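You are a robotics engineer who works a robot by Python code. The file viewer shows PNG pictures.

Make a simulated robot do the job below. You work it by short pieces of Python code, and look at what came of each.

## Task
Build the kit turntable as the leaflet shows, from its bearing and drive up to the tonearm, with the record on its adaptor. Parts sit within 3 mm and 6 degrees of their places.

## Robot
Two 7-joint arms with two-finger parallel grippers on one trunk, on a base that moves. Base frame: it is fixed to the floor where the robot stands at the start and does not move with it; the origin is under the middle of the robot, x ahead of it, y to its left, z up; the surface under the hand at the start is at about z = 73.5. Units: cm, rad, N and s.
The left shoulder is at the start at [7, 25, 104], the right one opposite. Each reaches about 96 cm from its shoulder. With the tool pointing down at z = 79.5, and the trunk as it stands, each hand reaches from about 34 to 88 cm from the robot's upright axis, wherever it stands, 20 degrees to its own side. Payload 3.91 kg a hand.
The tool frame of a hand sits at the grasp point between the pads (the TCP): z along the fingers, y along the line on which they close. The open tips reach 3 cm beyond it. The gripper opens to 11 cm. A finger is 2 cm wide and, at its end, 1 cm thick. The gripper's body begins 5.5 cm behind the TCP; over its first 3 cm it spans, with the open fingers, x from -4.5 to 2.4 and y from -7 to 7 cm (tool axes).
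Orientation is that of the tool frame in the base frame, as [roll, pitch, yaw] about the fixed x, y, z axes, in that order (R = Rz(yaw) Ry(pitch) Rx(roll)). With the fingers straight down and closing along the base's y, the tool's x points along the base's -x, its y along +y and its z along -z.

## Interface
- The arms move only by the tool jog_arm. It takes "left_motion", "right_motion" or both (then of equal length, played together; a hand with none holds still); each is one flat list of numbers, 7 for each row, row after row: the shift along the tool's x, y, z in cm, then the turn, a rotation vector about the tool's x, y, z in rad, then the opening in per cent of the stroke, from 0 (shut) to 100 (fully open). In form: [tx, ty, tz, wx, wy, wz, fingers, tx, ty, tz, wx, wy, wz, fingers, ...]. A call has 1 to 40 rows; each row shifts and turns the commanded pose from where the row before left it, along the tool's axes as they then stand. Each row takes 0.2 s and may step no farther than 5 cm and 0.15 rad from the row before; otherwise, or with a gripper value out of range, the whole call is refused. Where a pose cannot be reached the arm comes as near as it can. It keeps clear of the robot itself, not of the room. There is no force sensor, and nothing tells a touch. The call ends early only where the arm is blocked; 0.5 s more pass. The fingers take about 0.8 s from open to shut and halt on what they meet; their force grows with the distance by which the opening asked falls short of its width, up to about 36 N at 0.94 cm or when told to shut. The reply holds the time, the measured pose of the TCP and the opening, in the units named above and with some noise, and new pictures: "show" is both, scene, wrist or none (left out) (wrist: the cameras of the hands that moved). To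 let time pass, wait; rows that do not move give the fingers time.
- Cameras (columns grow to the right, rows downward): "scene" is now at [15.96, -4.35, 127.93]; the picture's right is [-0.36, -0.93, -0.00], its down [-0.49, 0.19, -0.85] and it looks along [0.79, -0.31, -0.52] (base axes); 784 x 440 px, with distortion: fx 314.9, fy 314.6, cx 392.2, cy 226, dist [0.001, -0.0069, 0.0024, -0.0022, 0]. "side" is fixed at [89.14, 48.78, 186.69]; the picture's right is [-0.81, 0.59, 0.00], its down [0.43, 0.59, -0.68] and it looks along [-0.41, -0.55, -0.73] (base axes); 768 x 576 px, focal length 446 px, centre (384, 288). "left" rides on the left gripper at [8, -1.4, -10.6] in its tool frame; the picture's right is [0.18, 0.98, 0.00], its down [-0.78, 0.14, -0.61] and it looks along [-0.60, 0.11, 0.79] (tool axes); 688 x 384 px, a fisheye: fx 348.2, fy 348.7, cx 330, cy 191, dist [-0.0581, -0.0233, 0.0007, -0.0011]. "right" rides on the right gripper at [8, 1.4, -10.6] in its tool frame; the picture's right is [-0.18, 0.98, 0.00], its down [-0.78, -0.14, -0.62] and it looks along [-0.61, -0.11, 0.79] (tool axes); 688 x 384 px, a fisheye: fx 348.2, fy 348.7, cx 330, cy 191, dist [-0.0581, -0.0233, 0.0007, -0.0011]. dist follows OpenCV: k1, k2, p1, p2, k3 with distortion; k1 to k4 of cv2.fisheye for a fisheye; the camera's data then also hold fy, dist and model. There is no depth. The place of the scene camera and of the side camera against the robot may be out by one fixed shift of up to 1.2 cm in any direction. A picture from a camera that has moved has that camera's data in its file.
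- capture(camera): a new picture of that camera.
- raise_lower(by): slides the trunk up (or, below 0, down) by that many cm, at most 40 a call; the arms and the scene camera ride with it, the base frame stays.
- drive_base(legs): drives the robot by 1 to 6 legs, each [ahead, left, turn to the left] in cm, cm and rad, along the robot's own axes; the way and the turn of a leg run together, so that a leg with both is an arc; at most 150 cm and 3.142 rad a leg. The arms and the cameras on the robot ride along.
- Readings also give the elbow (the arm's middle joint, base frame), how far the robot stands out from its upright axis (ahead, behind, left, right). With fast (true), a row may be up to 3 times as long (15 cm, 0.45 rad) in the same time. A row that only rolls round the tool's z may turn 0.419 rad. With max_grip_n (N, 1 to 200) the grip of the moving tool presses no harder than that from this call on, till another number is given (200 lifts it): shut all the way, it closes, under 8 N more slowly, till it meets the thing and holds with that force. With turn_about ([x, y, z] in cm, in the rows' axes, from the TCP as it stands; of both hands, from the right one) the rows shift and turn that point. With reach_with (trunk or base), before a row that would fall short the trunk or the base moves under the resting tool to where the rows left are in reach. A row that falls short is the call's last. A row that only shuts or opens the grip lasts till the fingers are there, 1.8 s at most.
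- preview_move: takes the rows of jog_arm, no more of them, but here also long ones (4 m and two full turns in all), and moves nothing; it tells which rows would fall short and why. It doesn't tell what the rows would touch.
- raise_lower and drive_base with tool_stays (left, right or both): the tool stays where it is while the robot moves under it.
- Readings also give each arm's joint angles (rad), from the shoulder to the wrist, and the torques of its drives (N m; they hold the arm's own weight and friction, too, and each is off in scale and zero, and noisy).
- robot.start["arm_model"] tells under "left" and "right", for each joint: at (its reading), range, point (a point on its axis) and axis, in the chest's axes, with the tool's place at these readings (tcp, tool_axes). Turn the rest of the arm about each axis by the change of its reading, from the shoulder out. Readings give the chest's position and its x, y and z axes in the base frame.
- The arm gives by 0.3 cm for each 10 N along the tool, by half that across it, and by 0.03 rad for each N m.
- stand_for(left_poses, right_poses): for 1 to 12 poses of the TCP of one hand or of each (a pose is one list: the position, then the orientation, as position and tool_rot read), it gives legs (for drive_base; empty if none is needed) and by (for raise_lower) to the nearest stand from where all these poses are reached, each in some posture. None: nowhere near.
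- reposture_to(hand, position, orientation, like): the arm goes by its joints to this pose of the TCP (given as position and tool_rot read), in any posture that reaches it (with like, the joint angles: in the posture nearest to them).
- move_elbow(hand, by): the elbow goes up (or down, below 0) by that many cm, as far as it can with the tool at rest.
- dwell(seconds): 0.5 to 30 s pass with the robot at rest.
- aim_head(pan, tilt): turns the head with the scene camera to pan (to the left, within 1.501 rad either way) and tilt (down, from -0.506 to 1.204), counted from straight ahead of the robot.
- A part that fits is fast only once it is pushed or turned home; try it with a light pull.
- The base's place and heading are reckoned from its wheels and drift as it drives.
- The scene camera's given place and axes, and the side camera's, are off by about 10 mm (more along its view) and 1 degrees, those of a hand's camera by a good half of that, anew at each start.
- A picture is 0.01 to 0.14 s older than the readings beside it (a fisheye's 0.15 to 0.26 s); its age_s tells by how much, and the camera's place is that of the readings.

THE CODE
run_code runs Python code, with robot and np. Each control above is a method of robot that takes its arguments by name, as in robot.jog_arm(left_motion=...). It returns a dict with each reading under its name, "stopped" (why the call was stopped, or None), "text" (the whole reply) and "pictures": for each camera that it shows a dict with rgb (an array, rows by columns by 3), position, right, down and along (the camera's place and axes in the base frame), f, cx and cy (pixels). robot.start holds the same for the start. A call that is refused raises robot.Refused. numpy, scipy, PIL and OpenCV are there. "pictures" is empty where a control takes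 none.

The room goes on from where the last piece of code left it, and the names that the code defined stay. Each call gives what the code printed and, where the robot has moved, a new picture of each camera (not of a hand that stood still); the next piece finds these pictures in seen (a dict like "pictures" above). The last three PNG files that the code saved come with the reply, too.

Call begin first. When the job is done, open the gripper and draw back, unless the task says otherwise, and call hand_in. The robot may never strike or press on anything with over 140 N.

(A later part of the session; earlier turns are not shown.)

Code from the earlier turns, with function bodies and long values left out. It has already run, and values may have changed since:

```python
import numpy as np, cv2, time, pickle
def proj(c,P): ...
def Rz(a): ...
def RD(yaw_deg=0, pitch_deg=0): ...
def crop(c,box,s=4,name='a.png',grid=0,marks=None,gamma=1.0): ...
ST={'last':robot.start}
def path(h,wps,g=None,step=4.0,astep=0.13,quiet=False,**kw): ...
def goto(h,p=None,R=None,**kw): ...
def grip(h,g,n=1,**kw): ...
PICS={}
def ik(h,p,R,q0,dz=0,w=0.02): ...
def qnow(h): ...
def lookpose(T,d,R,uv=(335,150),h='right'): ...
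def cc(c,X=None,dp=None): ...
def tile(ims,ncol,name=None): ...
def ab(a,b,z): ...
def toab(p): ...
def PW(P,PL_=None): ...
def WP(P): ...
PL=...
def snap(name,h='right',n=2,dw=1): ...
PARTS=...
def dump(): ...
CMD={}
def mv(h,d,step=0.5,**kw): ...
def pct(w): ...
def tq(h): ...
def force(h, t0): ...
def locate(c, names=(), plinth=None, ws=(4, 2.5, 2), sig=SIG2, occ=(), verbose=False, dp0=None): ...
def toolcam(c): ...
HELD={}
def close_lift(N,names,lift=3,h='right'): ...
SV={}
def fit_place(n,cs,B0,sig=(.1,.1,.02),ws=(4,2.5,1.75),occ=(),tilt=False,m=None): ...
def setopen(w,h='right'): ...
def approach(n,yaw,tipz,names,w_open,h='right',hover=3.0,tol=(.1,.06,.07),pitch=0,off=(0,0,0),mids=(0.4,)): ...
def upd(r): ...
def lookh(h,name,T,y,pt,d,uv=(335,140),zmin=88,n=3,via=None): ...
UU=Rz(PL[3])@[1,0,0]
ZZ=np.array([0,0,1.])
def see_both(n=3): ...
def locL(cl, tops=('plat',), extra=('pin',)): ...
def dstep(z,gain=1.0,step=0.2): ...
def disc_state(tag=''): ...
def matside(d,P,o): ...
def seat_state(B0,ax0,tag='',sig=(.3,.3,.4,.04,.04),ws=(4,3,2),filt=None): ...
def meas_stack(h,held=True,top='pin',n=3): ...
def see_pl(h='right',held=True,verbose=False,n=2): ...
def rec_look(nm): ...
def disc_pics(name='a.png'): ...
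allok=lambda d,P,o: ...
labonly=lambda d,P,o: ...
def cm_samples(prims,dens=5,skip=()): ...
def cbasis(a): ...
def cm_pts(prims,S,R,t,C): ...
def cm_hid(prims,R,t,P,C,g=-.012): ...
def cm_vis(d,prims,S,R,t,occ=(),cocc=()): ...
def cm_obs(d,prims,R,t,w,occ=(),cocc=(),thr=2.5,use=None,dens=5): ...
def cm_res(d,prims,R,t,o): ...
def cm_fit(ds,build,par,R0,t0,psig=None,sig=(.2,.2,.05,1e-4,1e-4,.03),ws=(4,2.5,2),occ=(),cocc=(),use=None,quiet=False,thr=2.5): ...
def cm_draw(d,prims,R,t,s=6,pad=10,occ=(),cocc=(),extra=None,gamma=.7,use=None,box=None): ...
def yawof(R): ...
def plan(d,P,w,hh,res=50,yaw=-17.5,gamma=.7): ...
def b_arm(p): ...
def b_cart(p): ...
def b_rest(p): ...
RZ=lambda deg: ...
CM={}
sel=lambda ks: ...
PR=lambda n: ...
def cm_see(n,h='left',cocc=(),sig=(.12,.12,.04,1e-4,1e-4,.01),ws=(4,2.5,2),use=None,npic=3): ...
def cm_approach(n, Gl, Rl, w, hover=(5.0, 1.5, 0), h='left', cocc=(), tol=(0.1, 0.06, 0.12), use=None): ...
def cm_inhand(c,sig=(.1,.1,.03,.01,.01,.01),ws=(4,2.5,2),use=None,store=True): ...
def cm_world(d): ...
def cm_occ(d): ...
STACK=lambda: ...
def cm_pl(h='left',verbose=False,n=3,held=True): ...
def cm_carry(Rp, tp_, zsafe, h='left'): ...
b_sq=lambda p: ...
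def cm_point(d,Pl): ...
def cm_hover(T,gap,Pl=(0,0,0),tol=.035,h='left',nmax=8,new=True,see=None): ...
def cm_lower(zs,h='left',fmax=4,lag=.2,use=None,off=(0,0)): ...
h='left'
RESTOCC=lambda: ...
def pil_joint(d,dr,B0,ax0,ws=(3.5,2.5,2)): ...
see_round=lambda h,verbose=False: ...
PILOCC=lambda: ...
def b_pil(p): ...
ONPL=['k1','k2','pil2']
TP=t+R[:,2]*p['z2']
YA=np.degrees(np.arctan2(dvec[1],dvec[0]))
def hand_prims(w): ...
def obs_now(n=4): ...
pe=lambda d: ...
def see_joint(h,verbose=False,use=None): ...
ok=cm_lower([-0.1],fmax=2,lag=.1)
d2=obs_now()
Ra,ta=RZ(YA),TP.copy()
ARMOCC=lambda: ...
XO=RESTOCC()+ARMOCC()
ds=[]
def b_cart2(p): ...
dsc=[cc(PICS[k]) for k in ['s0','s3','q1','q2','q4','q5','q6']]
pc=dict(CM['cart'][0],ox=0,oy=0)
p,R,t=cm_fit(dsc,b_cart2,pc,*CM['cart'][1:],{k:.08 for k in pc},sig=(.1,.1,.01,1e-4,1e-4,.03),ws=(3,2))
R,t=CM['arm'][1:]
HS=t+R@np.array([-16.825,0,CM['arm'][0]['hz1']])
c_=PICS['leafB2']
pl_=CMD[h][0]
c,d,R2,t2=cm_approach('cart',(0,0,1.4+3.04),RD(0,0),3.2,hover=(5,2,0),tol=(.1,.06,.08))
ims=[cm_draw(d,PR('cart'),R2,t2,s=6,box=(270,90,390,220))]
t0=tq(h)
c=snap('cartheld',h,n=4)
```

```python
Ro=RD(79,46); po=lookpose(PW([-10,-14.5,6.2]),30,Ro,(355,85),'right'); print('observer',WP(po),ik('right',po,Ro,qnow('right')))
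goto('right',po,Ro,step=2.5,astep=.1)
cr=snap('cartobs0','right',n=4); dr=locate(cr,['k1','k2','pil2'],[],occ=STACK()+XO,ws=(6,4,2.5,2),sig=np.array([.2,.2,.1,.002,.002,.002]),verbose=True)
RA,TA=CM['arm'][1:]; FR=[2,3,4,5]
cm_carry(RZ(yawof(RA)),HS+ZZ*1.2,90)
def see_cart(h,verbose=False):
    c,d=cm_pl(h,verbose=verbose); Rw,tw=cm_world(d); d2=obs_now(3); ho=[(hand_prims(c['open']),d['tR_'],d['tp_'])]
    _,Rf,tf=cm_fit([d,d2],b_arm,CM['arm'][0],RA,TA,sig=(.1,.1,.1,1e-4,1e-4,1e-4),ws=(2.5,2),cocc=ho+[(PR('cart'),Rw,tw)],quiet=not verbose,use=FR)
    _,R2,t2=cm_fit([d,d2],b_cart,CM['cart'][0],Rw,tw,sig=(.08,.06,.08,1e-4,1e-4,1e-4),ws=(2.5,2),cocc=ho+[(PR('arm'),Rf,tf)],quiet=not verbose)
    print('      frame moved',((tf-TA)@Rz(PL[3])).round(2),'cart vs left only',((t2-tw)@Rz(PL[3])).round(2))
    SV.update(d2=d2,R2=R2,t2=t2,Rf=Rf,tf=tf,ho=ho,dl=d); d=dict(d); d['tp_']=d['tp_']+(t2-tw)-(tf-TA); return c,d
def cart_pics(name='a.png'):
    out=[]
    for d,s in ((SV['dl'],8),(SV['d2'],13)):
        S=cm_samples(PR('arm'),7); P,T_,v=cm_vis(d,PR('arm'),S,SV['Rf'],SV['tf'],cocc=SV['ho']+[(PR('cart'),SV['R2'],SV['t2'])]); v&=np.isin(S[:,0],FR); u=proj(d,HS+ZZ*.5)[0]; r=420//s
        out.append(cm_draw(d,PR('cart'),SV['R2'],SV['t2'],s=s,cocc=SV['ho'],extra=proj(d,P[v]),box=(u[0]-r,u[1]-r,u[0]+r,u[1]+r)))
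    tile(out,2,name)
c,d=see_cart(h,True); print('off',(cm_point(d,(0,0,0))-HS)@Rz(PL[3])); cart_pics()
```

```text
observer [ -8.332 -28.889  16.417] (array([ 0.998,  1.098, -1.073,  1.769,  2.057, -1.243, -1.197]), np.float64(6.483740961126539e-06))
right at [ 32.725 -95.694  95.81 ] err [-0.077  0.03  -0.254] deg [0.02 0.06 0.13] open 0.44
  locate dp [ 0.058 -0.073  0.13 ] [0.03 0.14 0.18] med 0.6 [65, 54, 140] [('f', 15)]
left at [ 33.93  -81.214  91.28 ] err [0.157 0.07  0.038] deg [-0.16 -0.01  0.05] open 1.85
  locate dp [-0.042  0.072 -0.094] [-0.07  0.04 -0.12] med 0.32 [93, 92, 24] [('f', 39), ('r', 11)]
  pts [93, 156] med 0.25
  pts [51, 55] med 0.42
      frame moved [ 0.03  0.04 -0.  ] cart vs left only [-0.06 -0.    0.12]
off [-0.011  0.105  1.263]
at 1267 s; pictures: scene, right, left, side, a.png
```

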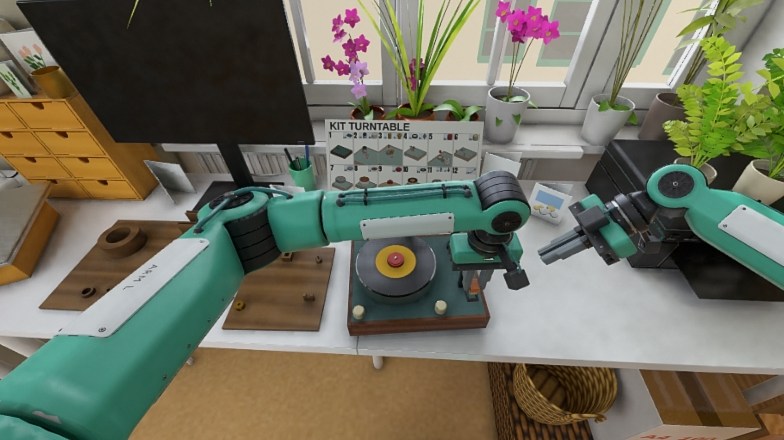

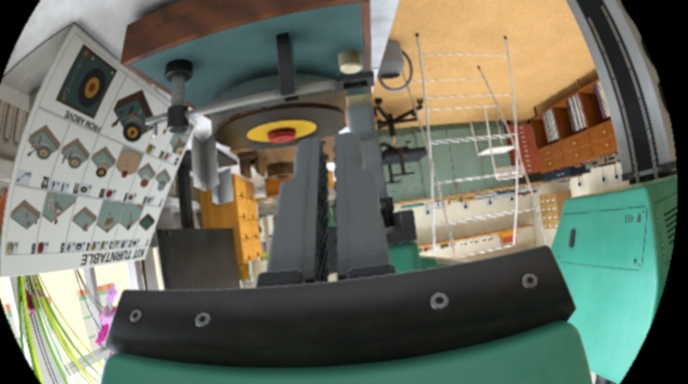

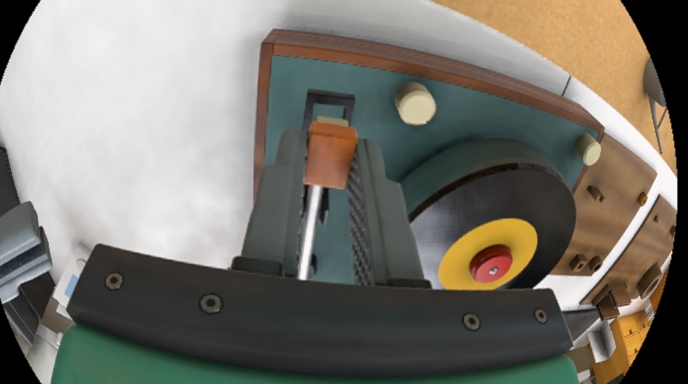

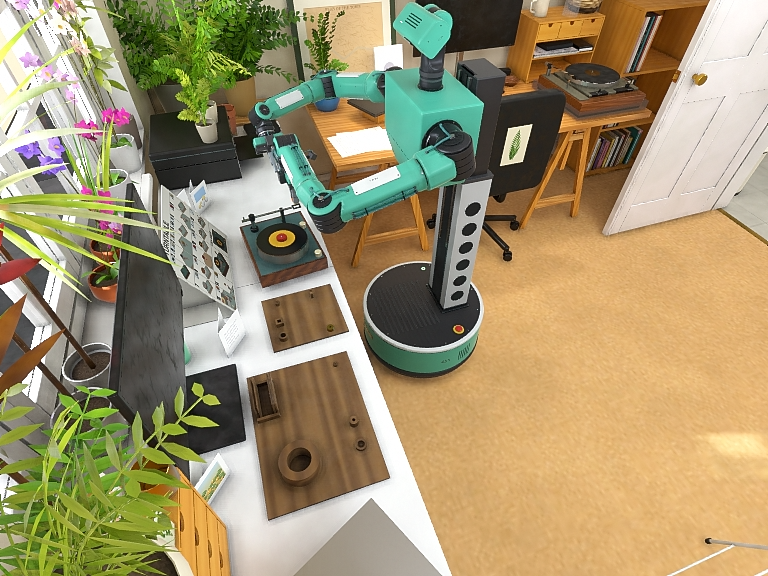

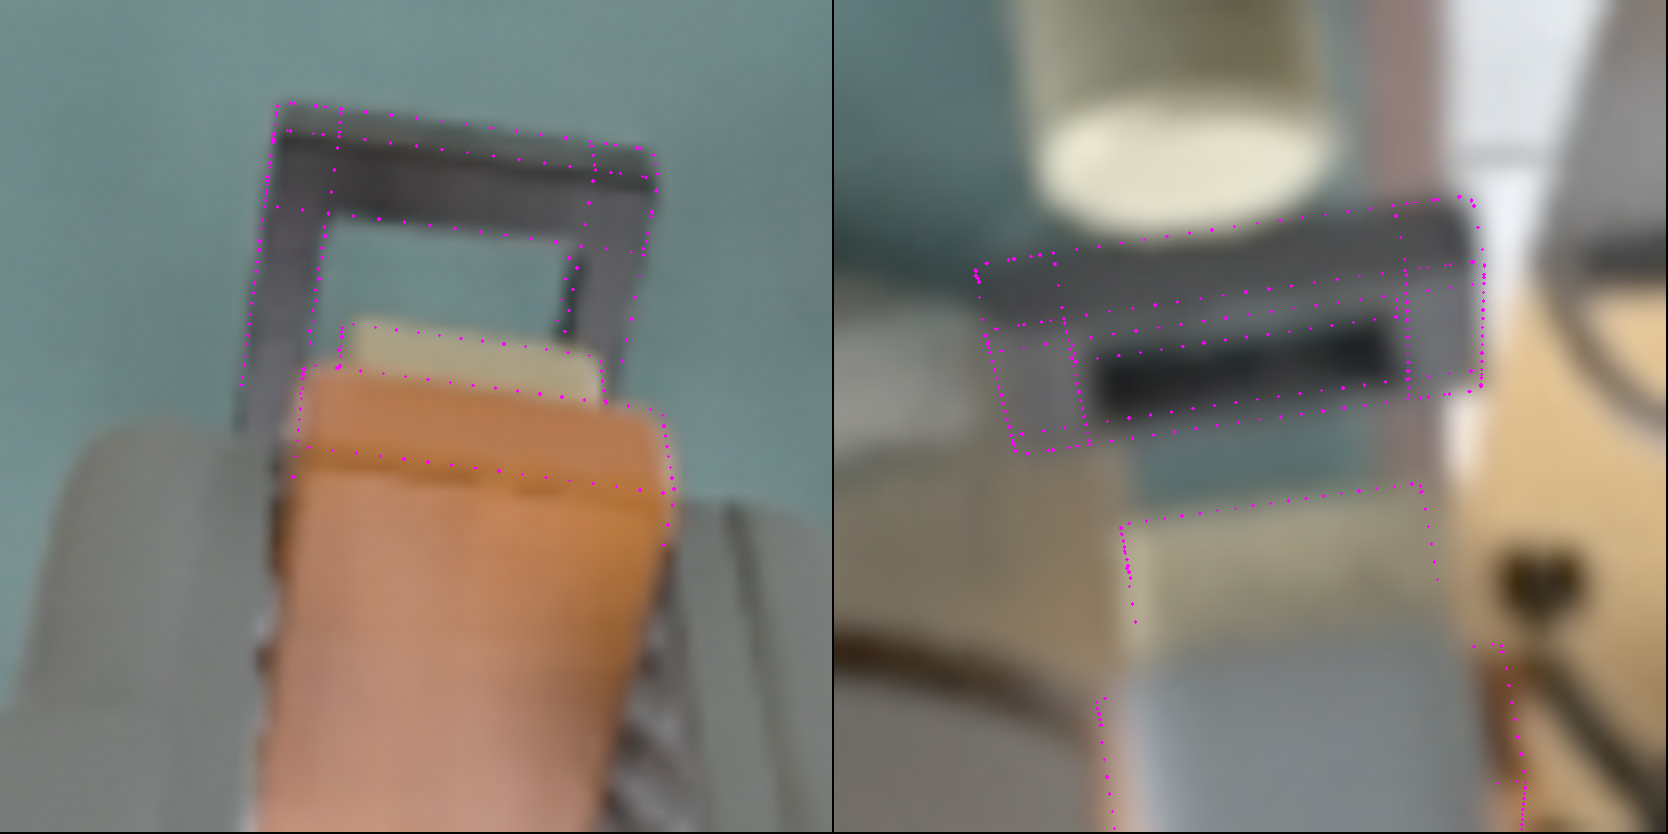

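```python
c,d=cm_hover(HS,0.22,tol=.03,see=see_cart,nmax=9); e=(cm_point(d,(0,0,0))-HS)@Rz(PL[3]); cart_pics('a.png')
if abs(e[0])<0.05 and abs(e[1])<0.035:
    ok=cm_lower([-0.15],fmax=2.5); print(ok); cart_pics('b.png')
```

```text
locate dp [-0.037  0.073 -0.102] [-0.05  0.04 -0.11] med 0.3 [93, 92, 24] [('f', 39), ('r', 11)]
  pts [94, 159] med 0.32
  pts [51, 55] med 0.42
      frame moved [ 0.03  0.03 -0.  ] cart vs left only [-0.06 -0.    0.12]
  off u,v,z [-0.013  0.099  1.256] yaw -11.22 tilt [-0.01  0.21]
      frame moved [0.01 0.03 0.02] cart vs left only [-0.01  0.    0.03]
  off u,v,z [0.016 0.104 0.693] yaw -11.23 tilt [-0.08  0.18]
      frame moved [0.03 0.03 0.  ] cart vs left only [-0.08 -0.03  0.16]
  off u,v,z [-0.071 -0.04   0.364] yaw -11.19 tilt [-0.02  0.15]
      frame moved [0.03 0.03 0.01] cart vs left only [-0.08 -0.02  0.16]
  off u,v,z [-0.079  0.013  0.306] yaw -11.19 tilt [-0.02  0.15]
      frame moved [0.03 0.04 0.  ] cart vs left only [-0.07 -0.02  0.15]
  off u,v,z [-0.089  0.012  0.339] yaw -11.20 tilt [-0.03  0.16]
      frame moved [ 0.03  0.03 -0.01] cart vs left only [-0.08 -0.01  0.17]
  off u,v,z [-0.04   0.102  0.233] yaw -11.18 tilt [-0.1   0.13]
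      frame moved [ 0.03  0.03 -0.  ] cart vs left only [-0.08 -0.01  0.17]
  off u,v,z [-0.058 -0.051  0.295] yaw -11.20 tilt [0.   0.13]
      frame moved [0.03 0.03 0.  ] cart vs left only [-0.09 -0.02  0.17]
  off u,v,z [-0.073 -0.045  0.245] yaw -11.19 tilt [-0.09  0.13]
      frame moved [ 0.02  0.03 -0.01] cart vs left only [-0.08 -0.02  0.17]
  off u,v,z [-0.073 -0.036  0.273] yaw -11.19 tilt [-0.18  0.13]
      frame moved [ 0.03  0.02 -0.01] cart vs left only [-0.06 -0.01  0.14]
  off u,v,z [0.033 0.072 0.202] yaw -11.19 tilt [-0.13  0.13]
at 1282 s; pictures: scene, left, side, a.png
```

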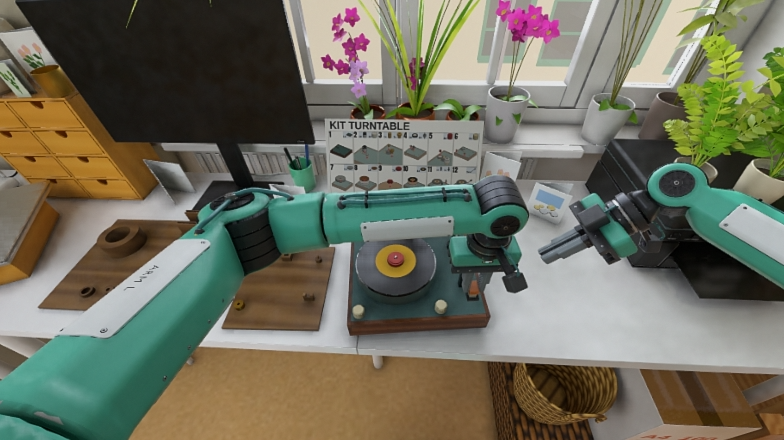

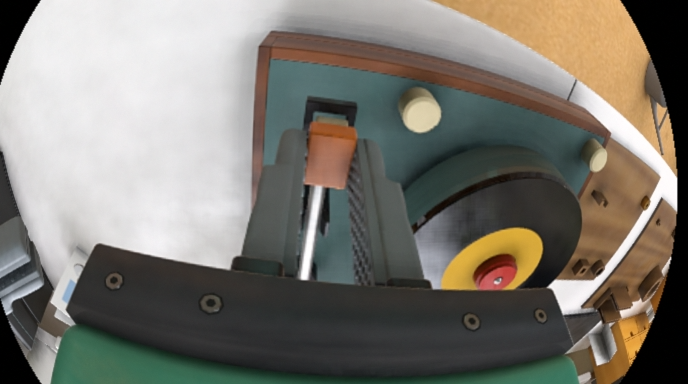

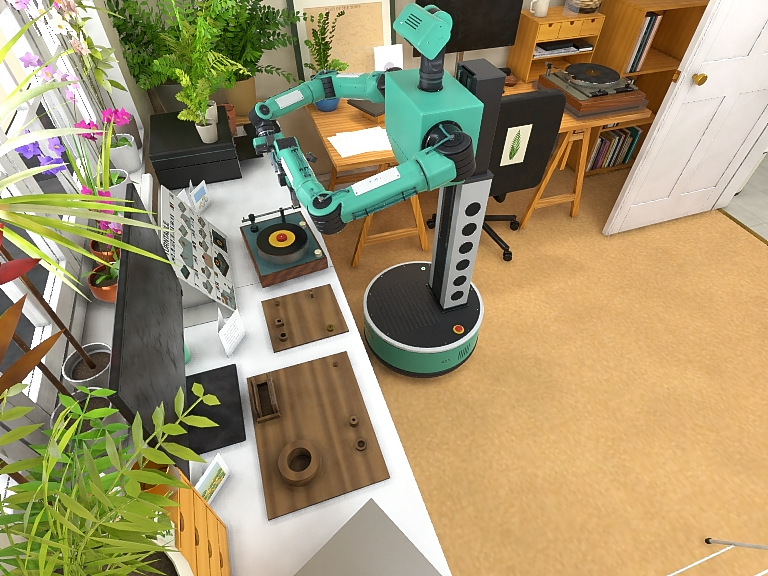

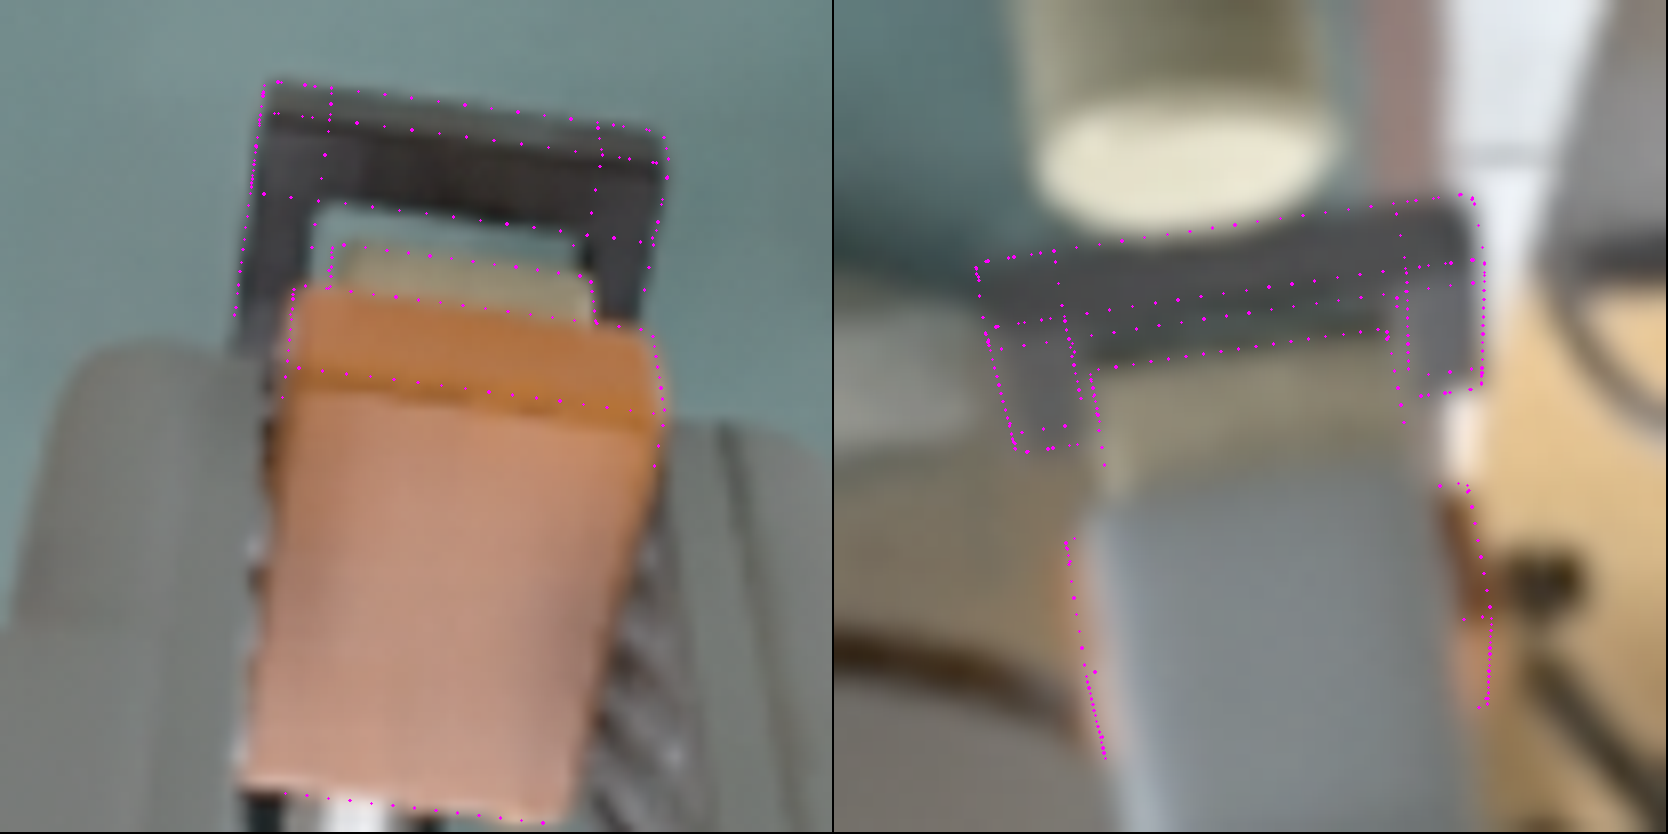

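```python
CRO={'c':cr}
def obs_relocate():
    global dr
    cr=snap(None,'right',n=3,dw=0); dr=locate(cr,['k1','k2','pil2'],[],occ=STACK()+XO,ws=(3,2.5,2),sig=np.array([.2,.2,.1,.002,.002,.002]),dp0=CRO['c']['dp'].copy())
def obs_now(n=3):
    return dict(dr,rgb=snap(None,'right',n=n,dw=0)['rgb'])
def cart_off(tag=''):
    c,d=see_cart(h); SV.update(c=c,d=d); e=(cm_point(d,(0,0,0))-HS)@Rz(PL[3]); print(tag,'off u,v,z',e); return e
def trunk(by):
    global dr
    z0=ST['last']['chest position'][2]; r=upd(robot.raise_lower(by=float(by))); upd(robot.dwell(seconds=.5)); dz=ST['last']['chest position'][2]-z0
    for k in CMD: CMD[k]=(CMD[k][0]+[0,0,by],CMD[k][1])
    obs_relocate(); print('   trunk',by,'read',round(dz,2),r['stopped'])
e=cart_off('now'); trunk(0.6); e=cart_off('up'); trunk(-0.5); e=cart_off('down')
```

```text
frame moved [ 0.03  0.03 -0.01] cart vs left only [-0.07 -0.02  0.16]
now off u,v,z [0.036 0.058 0.229]
   trunk 0.6 read 0.42 None
      frame moved [ 0.02  0.03 -0.  ] cart vs left only [-0.03 -0.01  0.05]
up off u,v,z [0.077 0.077 0.703]
   trunk -0.5 read -0.21 None
      frame moved [ 0.03  0.03 -0.01] cart vs left only [-0.08 -0.02  0.18]
down off u,v,z [0.012 0.015 0.285]
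at 1286 s; pictures: scene, side
```

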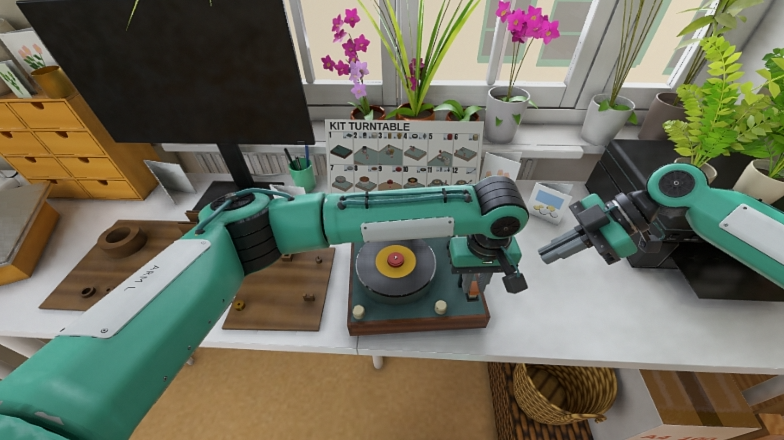

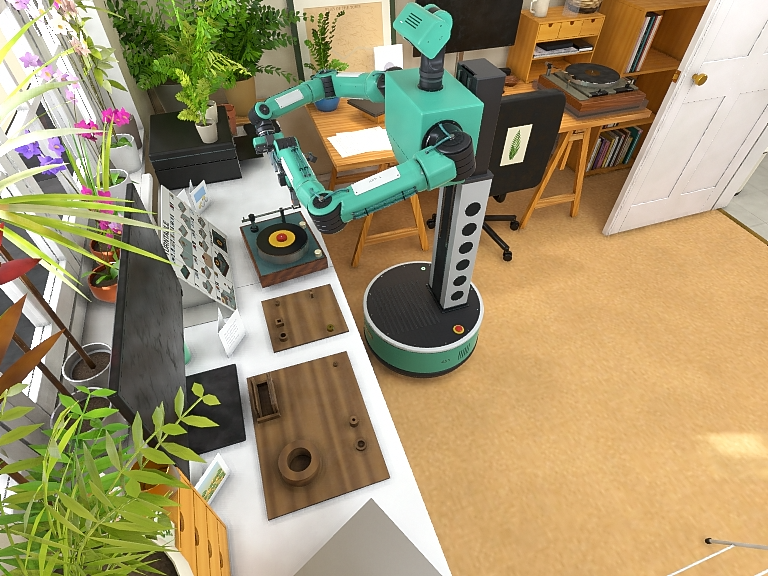

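```python
trunk(-0.5); e=cart_off('dip'); cart_pics('a.png')
if (SV['tf']-TA)[2]>-0.08 and e[2]<-0.1:
    trunk(-0.45); e=cart_off('half'); cart_pics('b.png')
```

```text
trunk -0.5 read -0.36 None
      frame moved [ 0.04  0.03 -0.05] cart vs left only [-0.08 -0.03  0.15]
dip off u,v,z [-0.013  0.005 -0.224]
   trunk -0.45 read -0.58 None
      frame moved [ 0.02  0.04 -0.01] cart vs left only [-0.1  -0.03  0.15]
half off u,v,z [-0.03  -0.001 -0.644]
at 1290 s; pictures: scene, right, left, side, a.png, b.png
```

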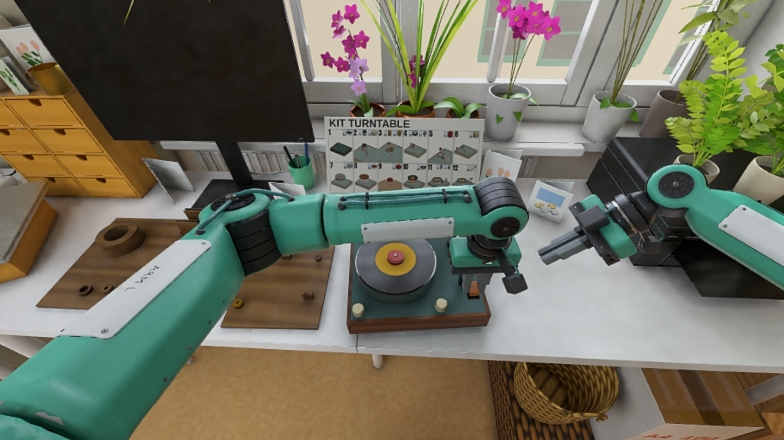

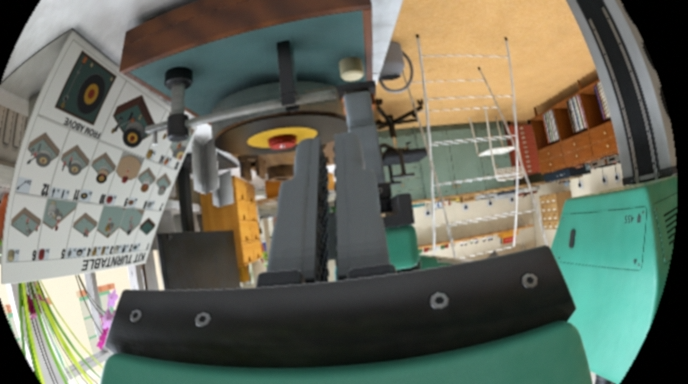

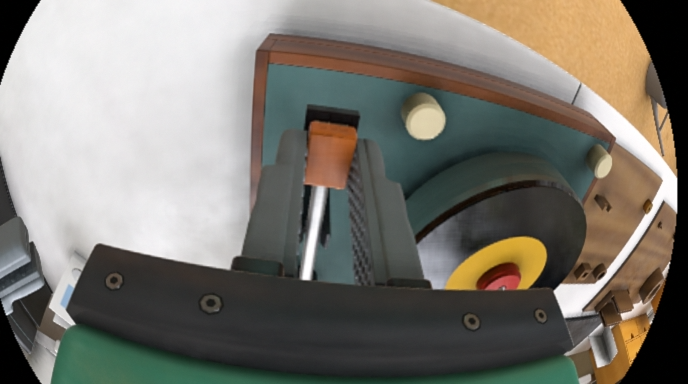

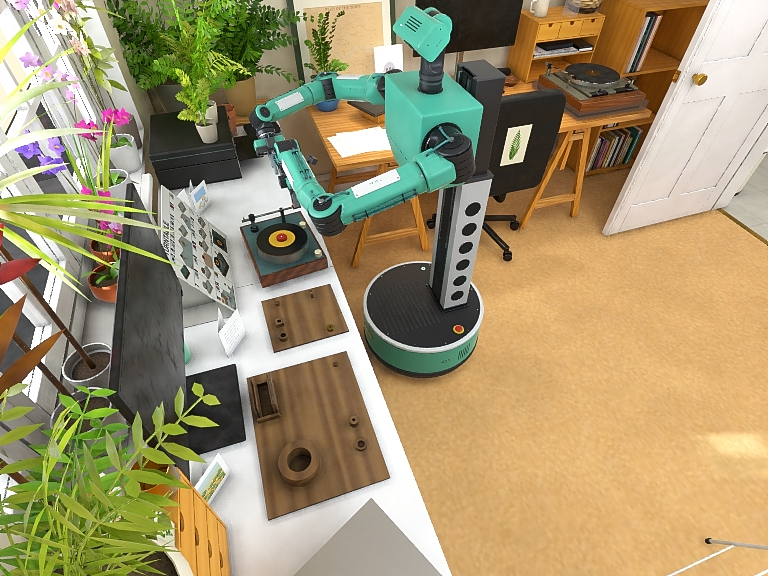

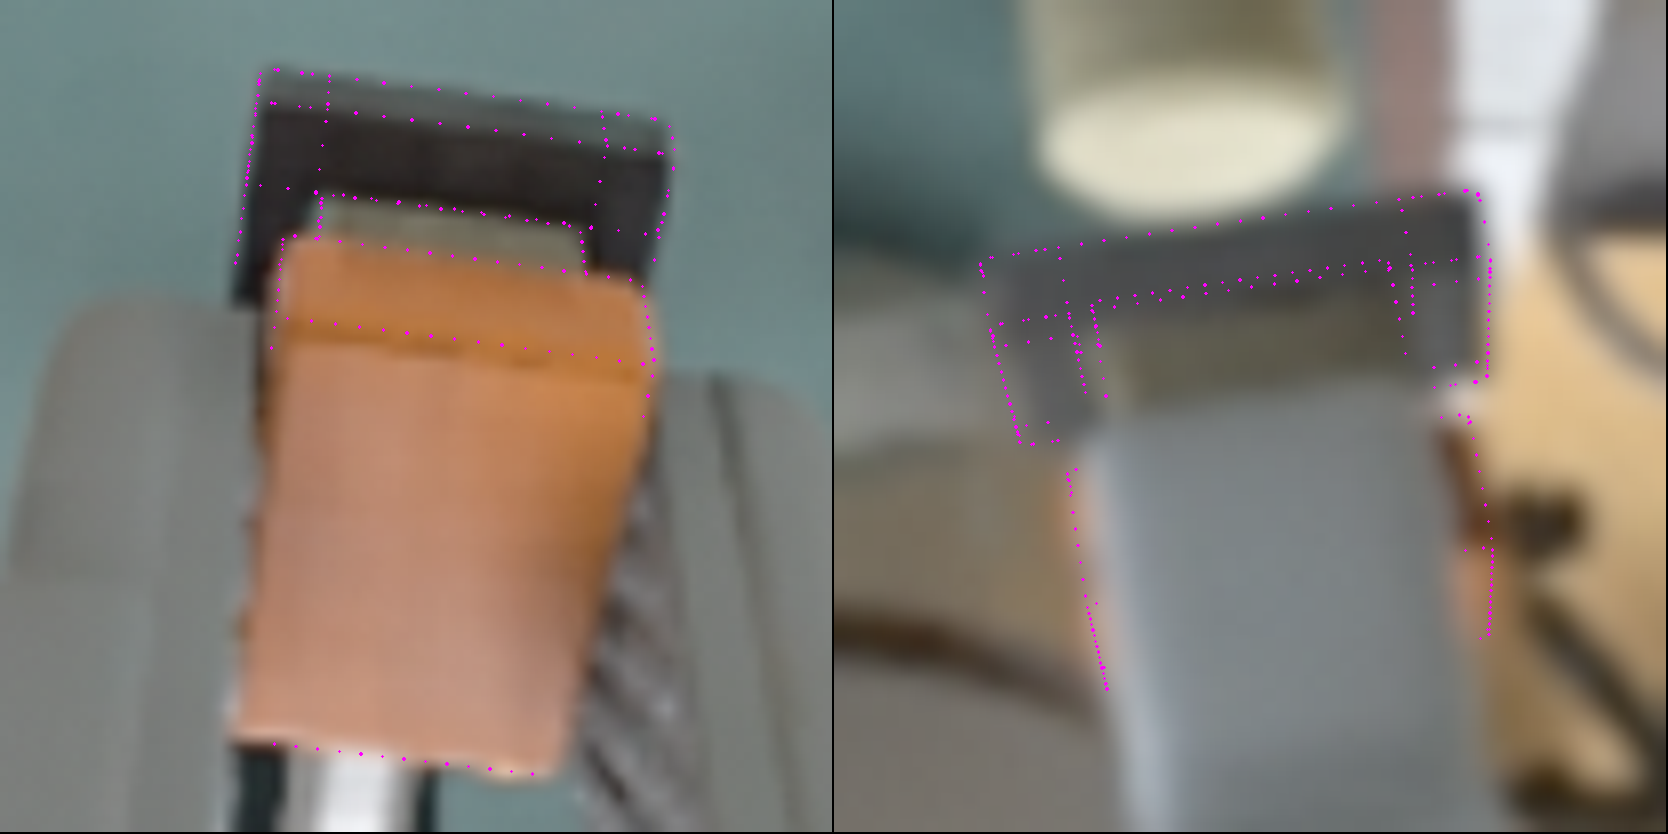

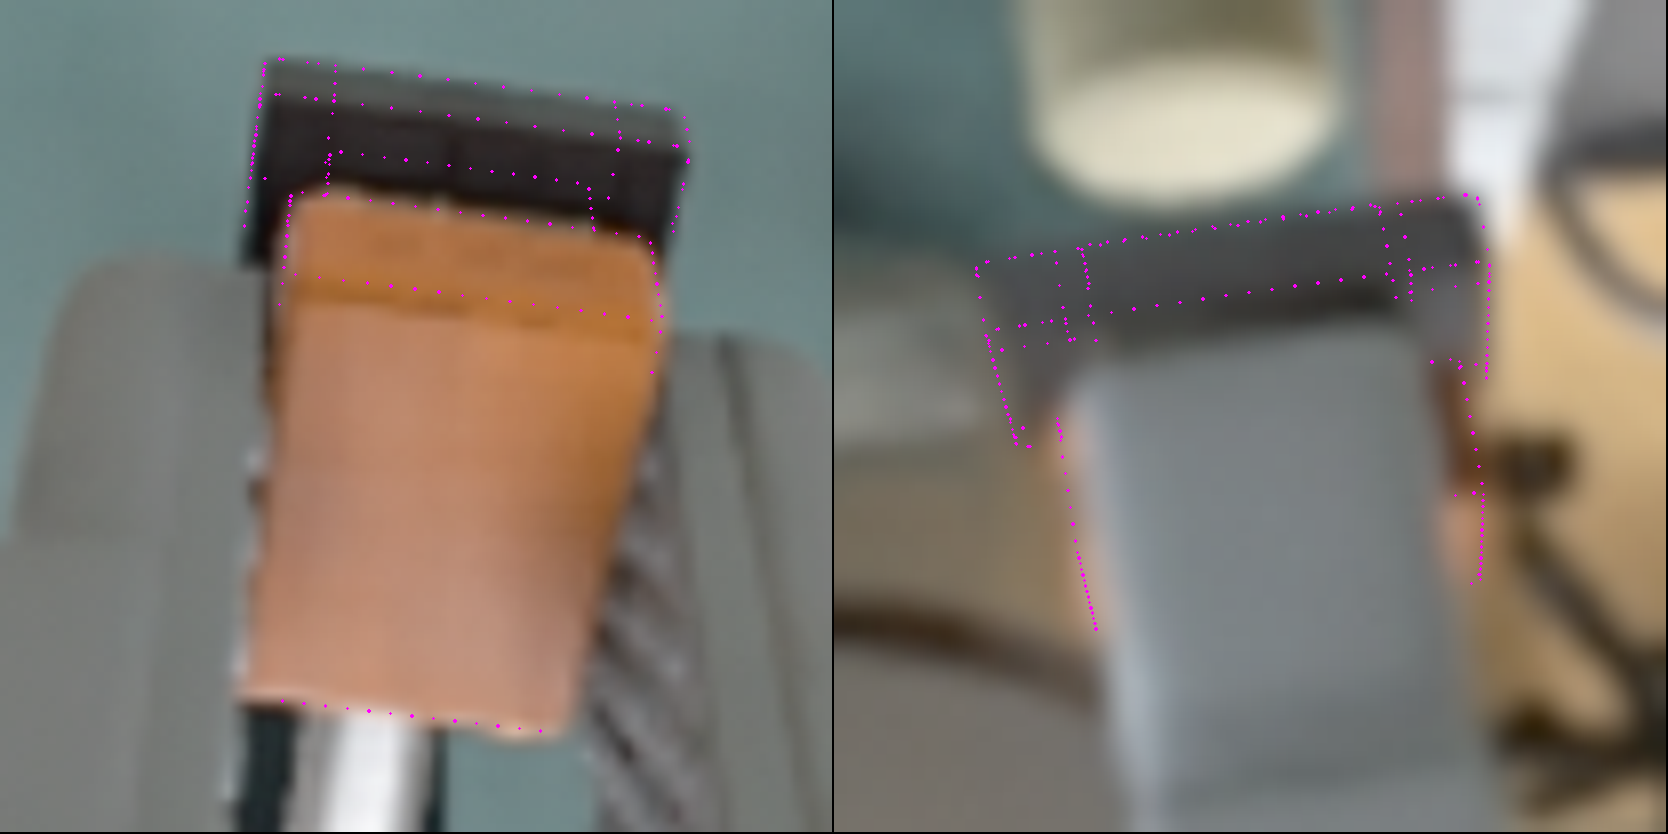

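```python
trunk(-0.35); e=cart_off('low')
grip(h,pct(3.0),max_grip_n=200); upd(robot.dwell(seconds=1.0)); mv(h,(0,0,4),0.4)
c,d=cm_pl(held=False,verbose=True); d2=obs_now(4)
Rc,tc=RZ(yawof(RA)),HS-ZZ*1.2
_,R,t=cm_fit([d,d2],b_arm,CM['arm'][0],RA,TA,sig=(.08,.08,.08,.02,.01,.01),cocc=[(PR('cart'),Rc,tc)],ws=(3,2)); print('arm',(t-TP)@Rz(PL[3]),yawof(R),np.degrees(R[:,2]@Rz(PL[3]))[:2]); CM['arm'][1:]=[R,t]
_,Rc,tc=cm_fit([d,d2],b_cart,CM['cart'][0],Rc,tc,sig=(.1,.1,.15,.02,.02,.03),cocc=[(PR('arm'),R,t)],ws=(3,2)); print('cart in the arm frame',R.T@(tc-t),yawof(Rc),np.degrees(Rc[:,2]@Rz(PL[3]))[:2]); CM['cart'][1:]=[Rc,tc]
SV.update(dl=d,d2=d2,R2=Rc,t2=tc,Rf=R,tf=t,ho=[]); cart_pics('a.png'); dump()
```

```text
trunk -0.35 read -0.12 None
      frame moved [0.02 0.04 0.01] cart vs left only [-0.08 -0.03  0.15]
low off u,v,z [-0.007  0.005 -0.978]
left opening 3.05 at [ 33.889 -81.232  88.82 ]
  locate dp [-0.027  0.143 -0.065] [ 0.01  0.05 -0.14] med 0.28 [93, 92, 90] [('f', 39), ('r', 9)]
  pts [225, 355] med 0.38
arm [-0.028 -0.027  0.006] -11.107875137487417 [0.207 0.485]
  pts [75, 84] med 0.28
cart in the arm frame [-16.838   0.011   0.062] -11.477167203895752 [0.165 0.148]
at 1296 s; pictures: scene, right, left, side, a.png
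```

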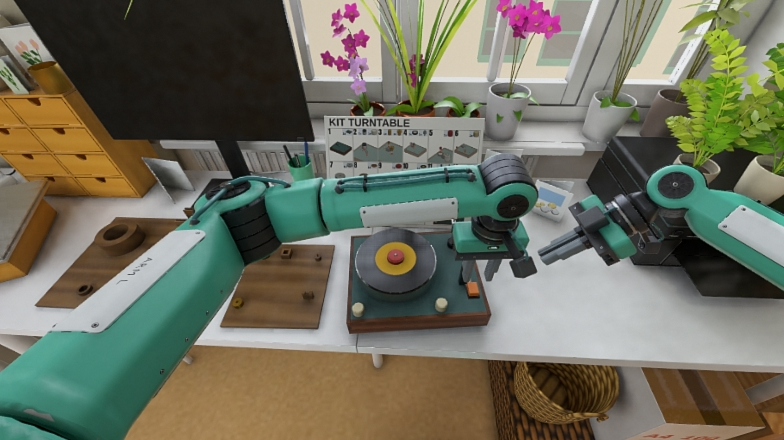

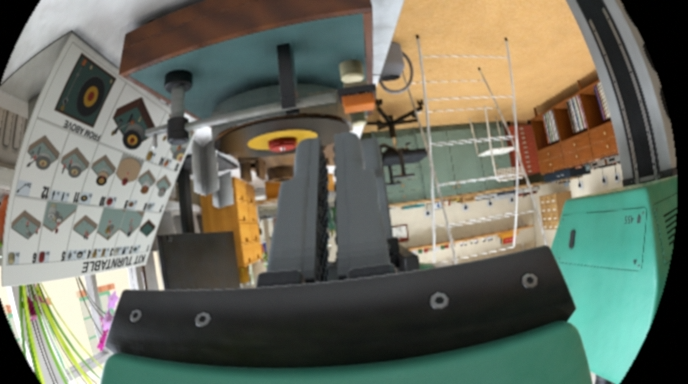

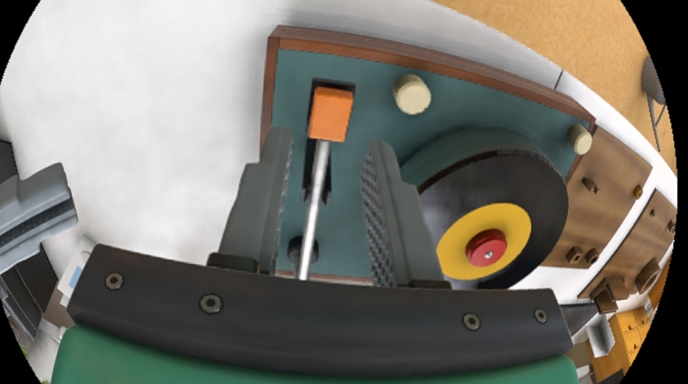

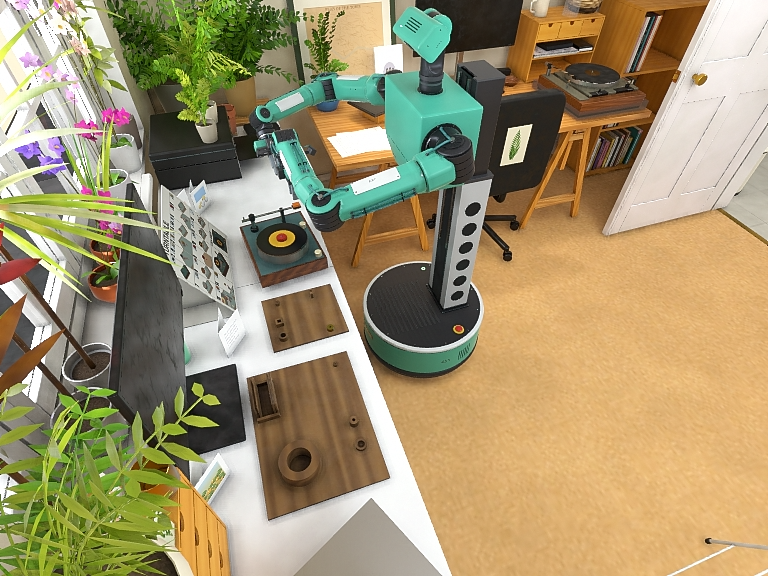

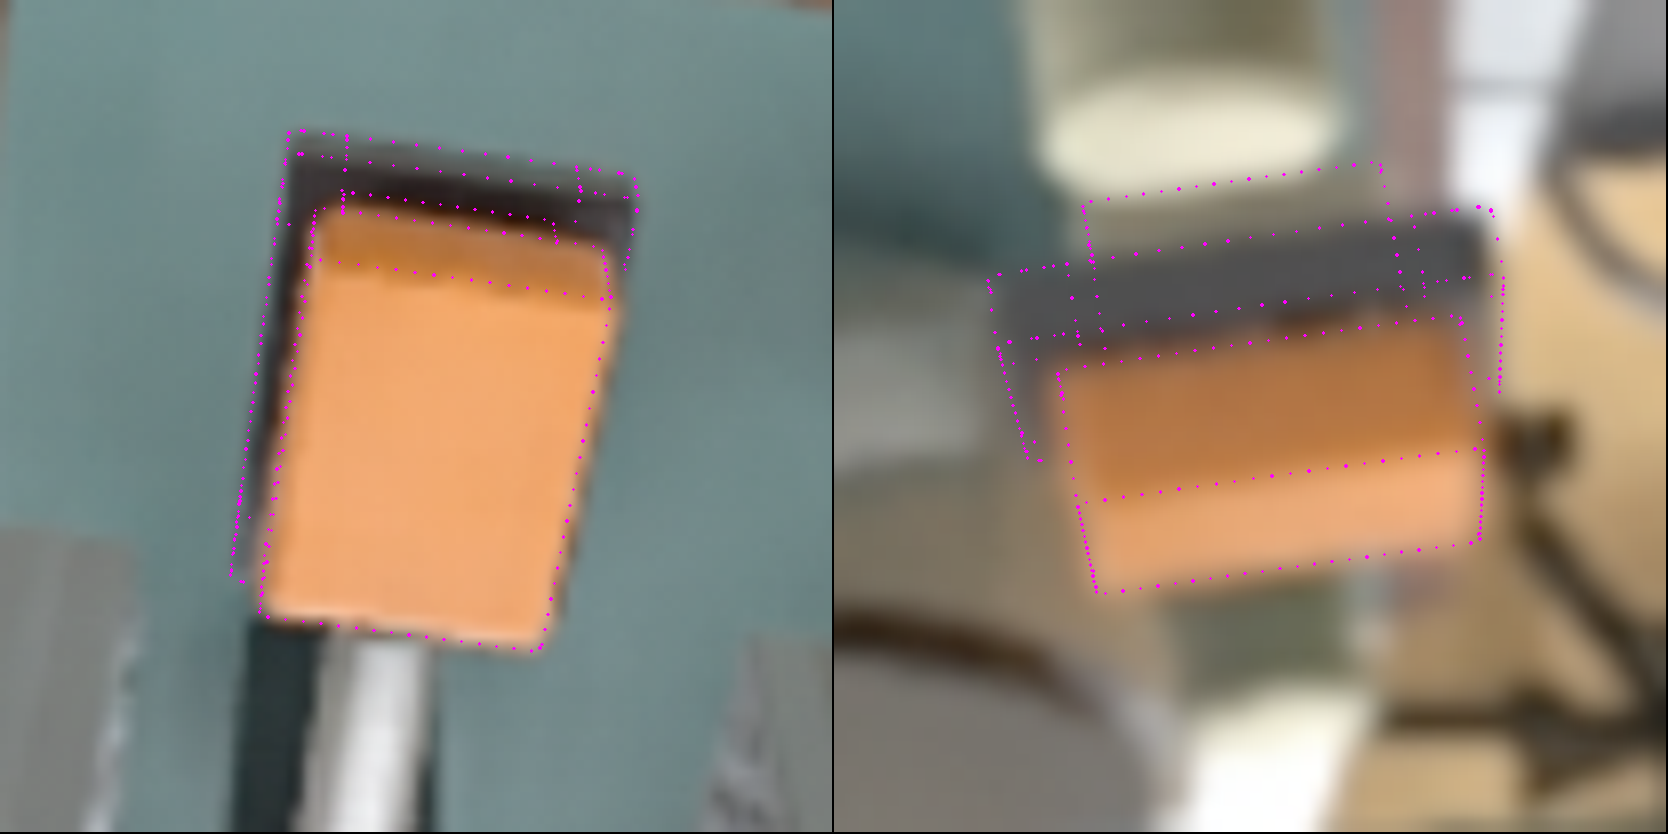

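```python
pl_=CMD[h][0]; path(h,[((pl_[0],pl_[1],98),None),(ab(57.5,-15.3,96),RD(-11,0))],step=2.5,quiet=True)
RA,TA=CM['arm'][1:]; pa=CM['arm'][0]; TW=TA+RA@np.array([pa['px'],0,pa['bz1']]); print('tail pin foot',WP(TW))
XO=RESTOCC()+ARMOCC()+[(HS,(0,0,1),-1.3,1.1,1.8)]
Ro=RD(44,44); po=lookpose(TW+ZZ*1.2,30,Ro,(355,85),'right'); print('observer',WP(po),toab(po),ik('right',po,Ro,qnow('right')))
path('right',[(CMD['right'][0]+[0,0,3],None),(po,Ro)],step=2.5,astep=.1)
cr=snap('wtobs0','right',n=4); dr=locate(cr,['k1','k2','pil2'],[],occ=STACK()+XO,ws=(6,4,2.5,2),sig=np.array([.2,.2,.1,.002,.002,.002]),verbose=True); CRO['c']=cr
m=PARTS['wt']; print(m); setopen(3.8,h); goto(h,m['B']+[0,0,9],RD(-11,0),step=2)
c=snap(None,h,n=3); d=cc(c); m['B']=fit_place('wt',[d],m['B'],sig=(.2,.2,.01),ws=(6,4,2.5,2))
c=approach('wt',-11,0.22,['wt'],3.8,h='left',hover=2.5,mids=(0.6,))
setopen(2.8,h); ims=close_lift(12,['wt'],lift=3,h='left'); tile(ims,2,'a.png');
```

```text
tail pin foot [  9.456 -14.543   5.551]
observer [  2.779 -26.988  17.464] [ 70.892 -78.283  97.111] (array([ 1.092,  0.972, -1.092,  1.726,  1.652, -0.978, -0.48 ]), np.float64(2.5385513118552166e-05))
right at [ 44.083 -95.922  97.15 ] err [0.012 0.055 0.039] deg [0.2  0.19 0.49] open 0.44
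  locate dp [-0.085  0.038 -0.026] [-0.3   0.    0.21] med 0.55 [46, 119] [('b', 12)]
{'B': array([ 50.197, -31.864,  74.22 ]), 'zs': [0, np.float64(1.1474797333042417)], 'rs': [np.float64(1.1057209296417518)], 'fl': [(1, np.float64(0.24883446822647032))], 'skip': ()}
left opening 3.82 at [ 50.374 -31.805  95.87 ]
left at [ 50.293 -31.843  83.13 ] err [ 0.096  0.022 -0.09 ] deg [-0.02  0.06 -0.19] open 3.82
left opening 3.82 at [ 50.262 -31.852  83.16 ]
  locate dp [-0.046  0.051  0.081] [-0. -0.  0.] med 0.3 [92] []
hover err [0.136 0.058 0.06 ]
  z 0.6 err [-0.126  0.023  0.005] rot [-0.03  0.05 -0.19]
  z 0 err [-0.026  0.068  0.055] rot [-0.01  0.06 -0.19]
  z 0 err [ 0.023 -0.018  0.007] rot [-0.02  0.05 -0.19]
left opening 2.85 at [ 50.203 -31.83   77.5  ]
left opening 1.97 at [ 50.245 -31.781  77.5  ]
before [-0.025  0.02   3.253] closed [-0.084 -0.012  3.249] [ 0.001 -0.    -1.   ] 0.21 open 1.97
lifted [-0.085 -0.017  3.247] [ 0.001 -0.    -1.   ] 0.24 open 1.97
at 1320 s; pictures: scene, right, left, side, a.png
```

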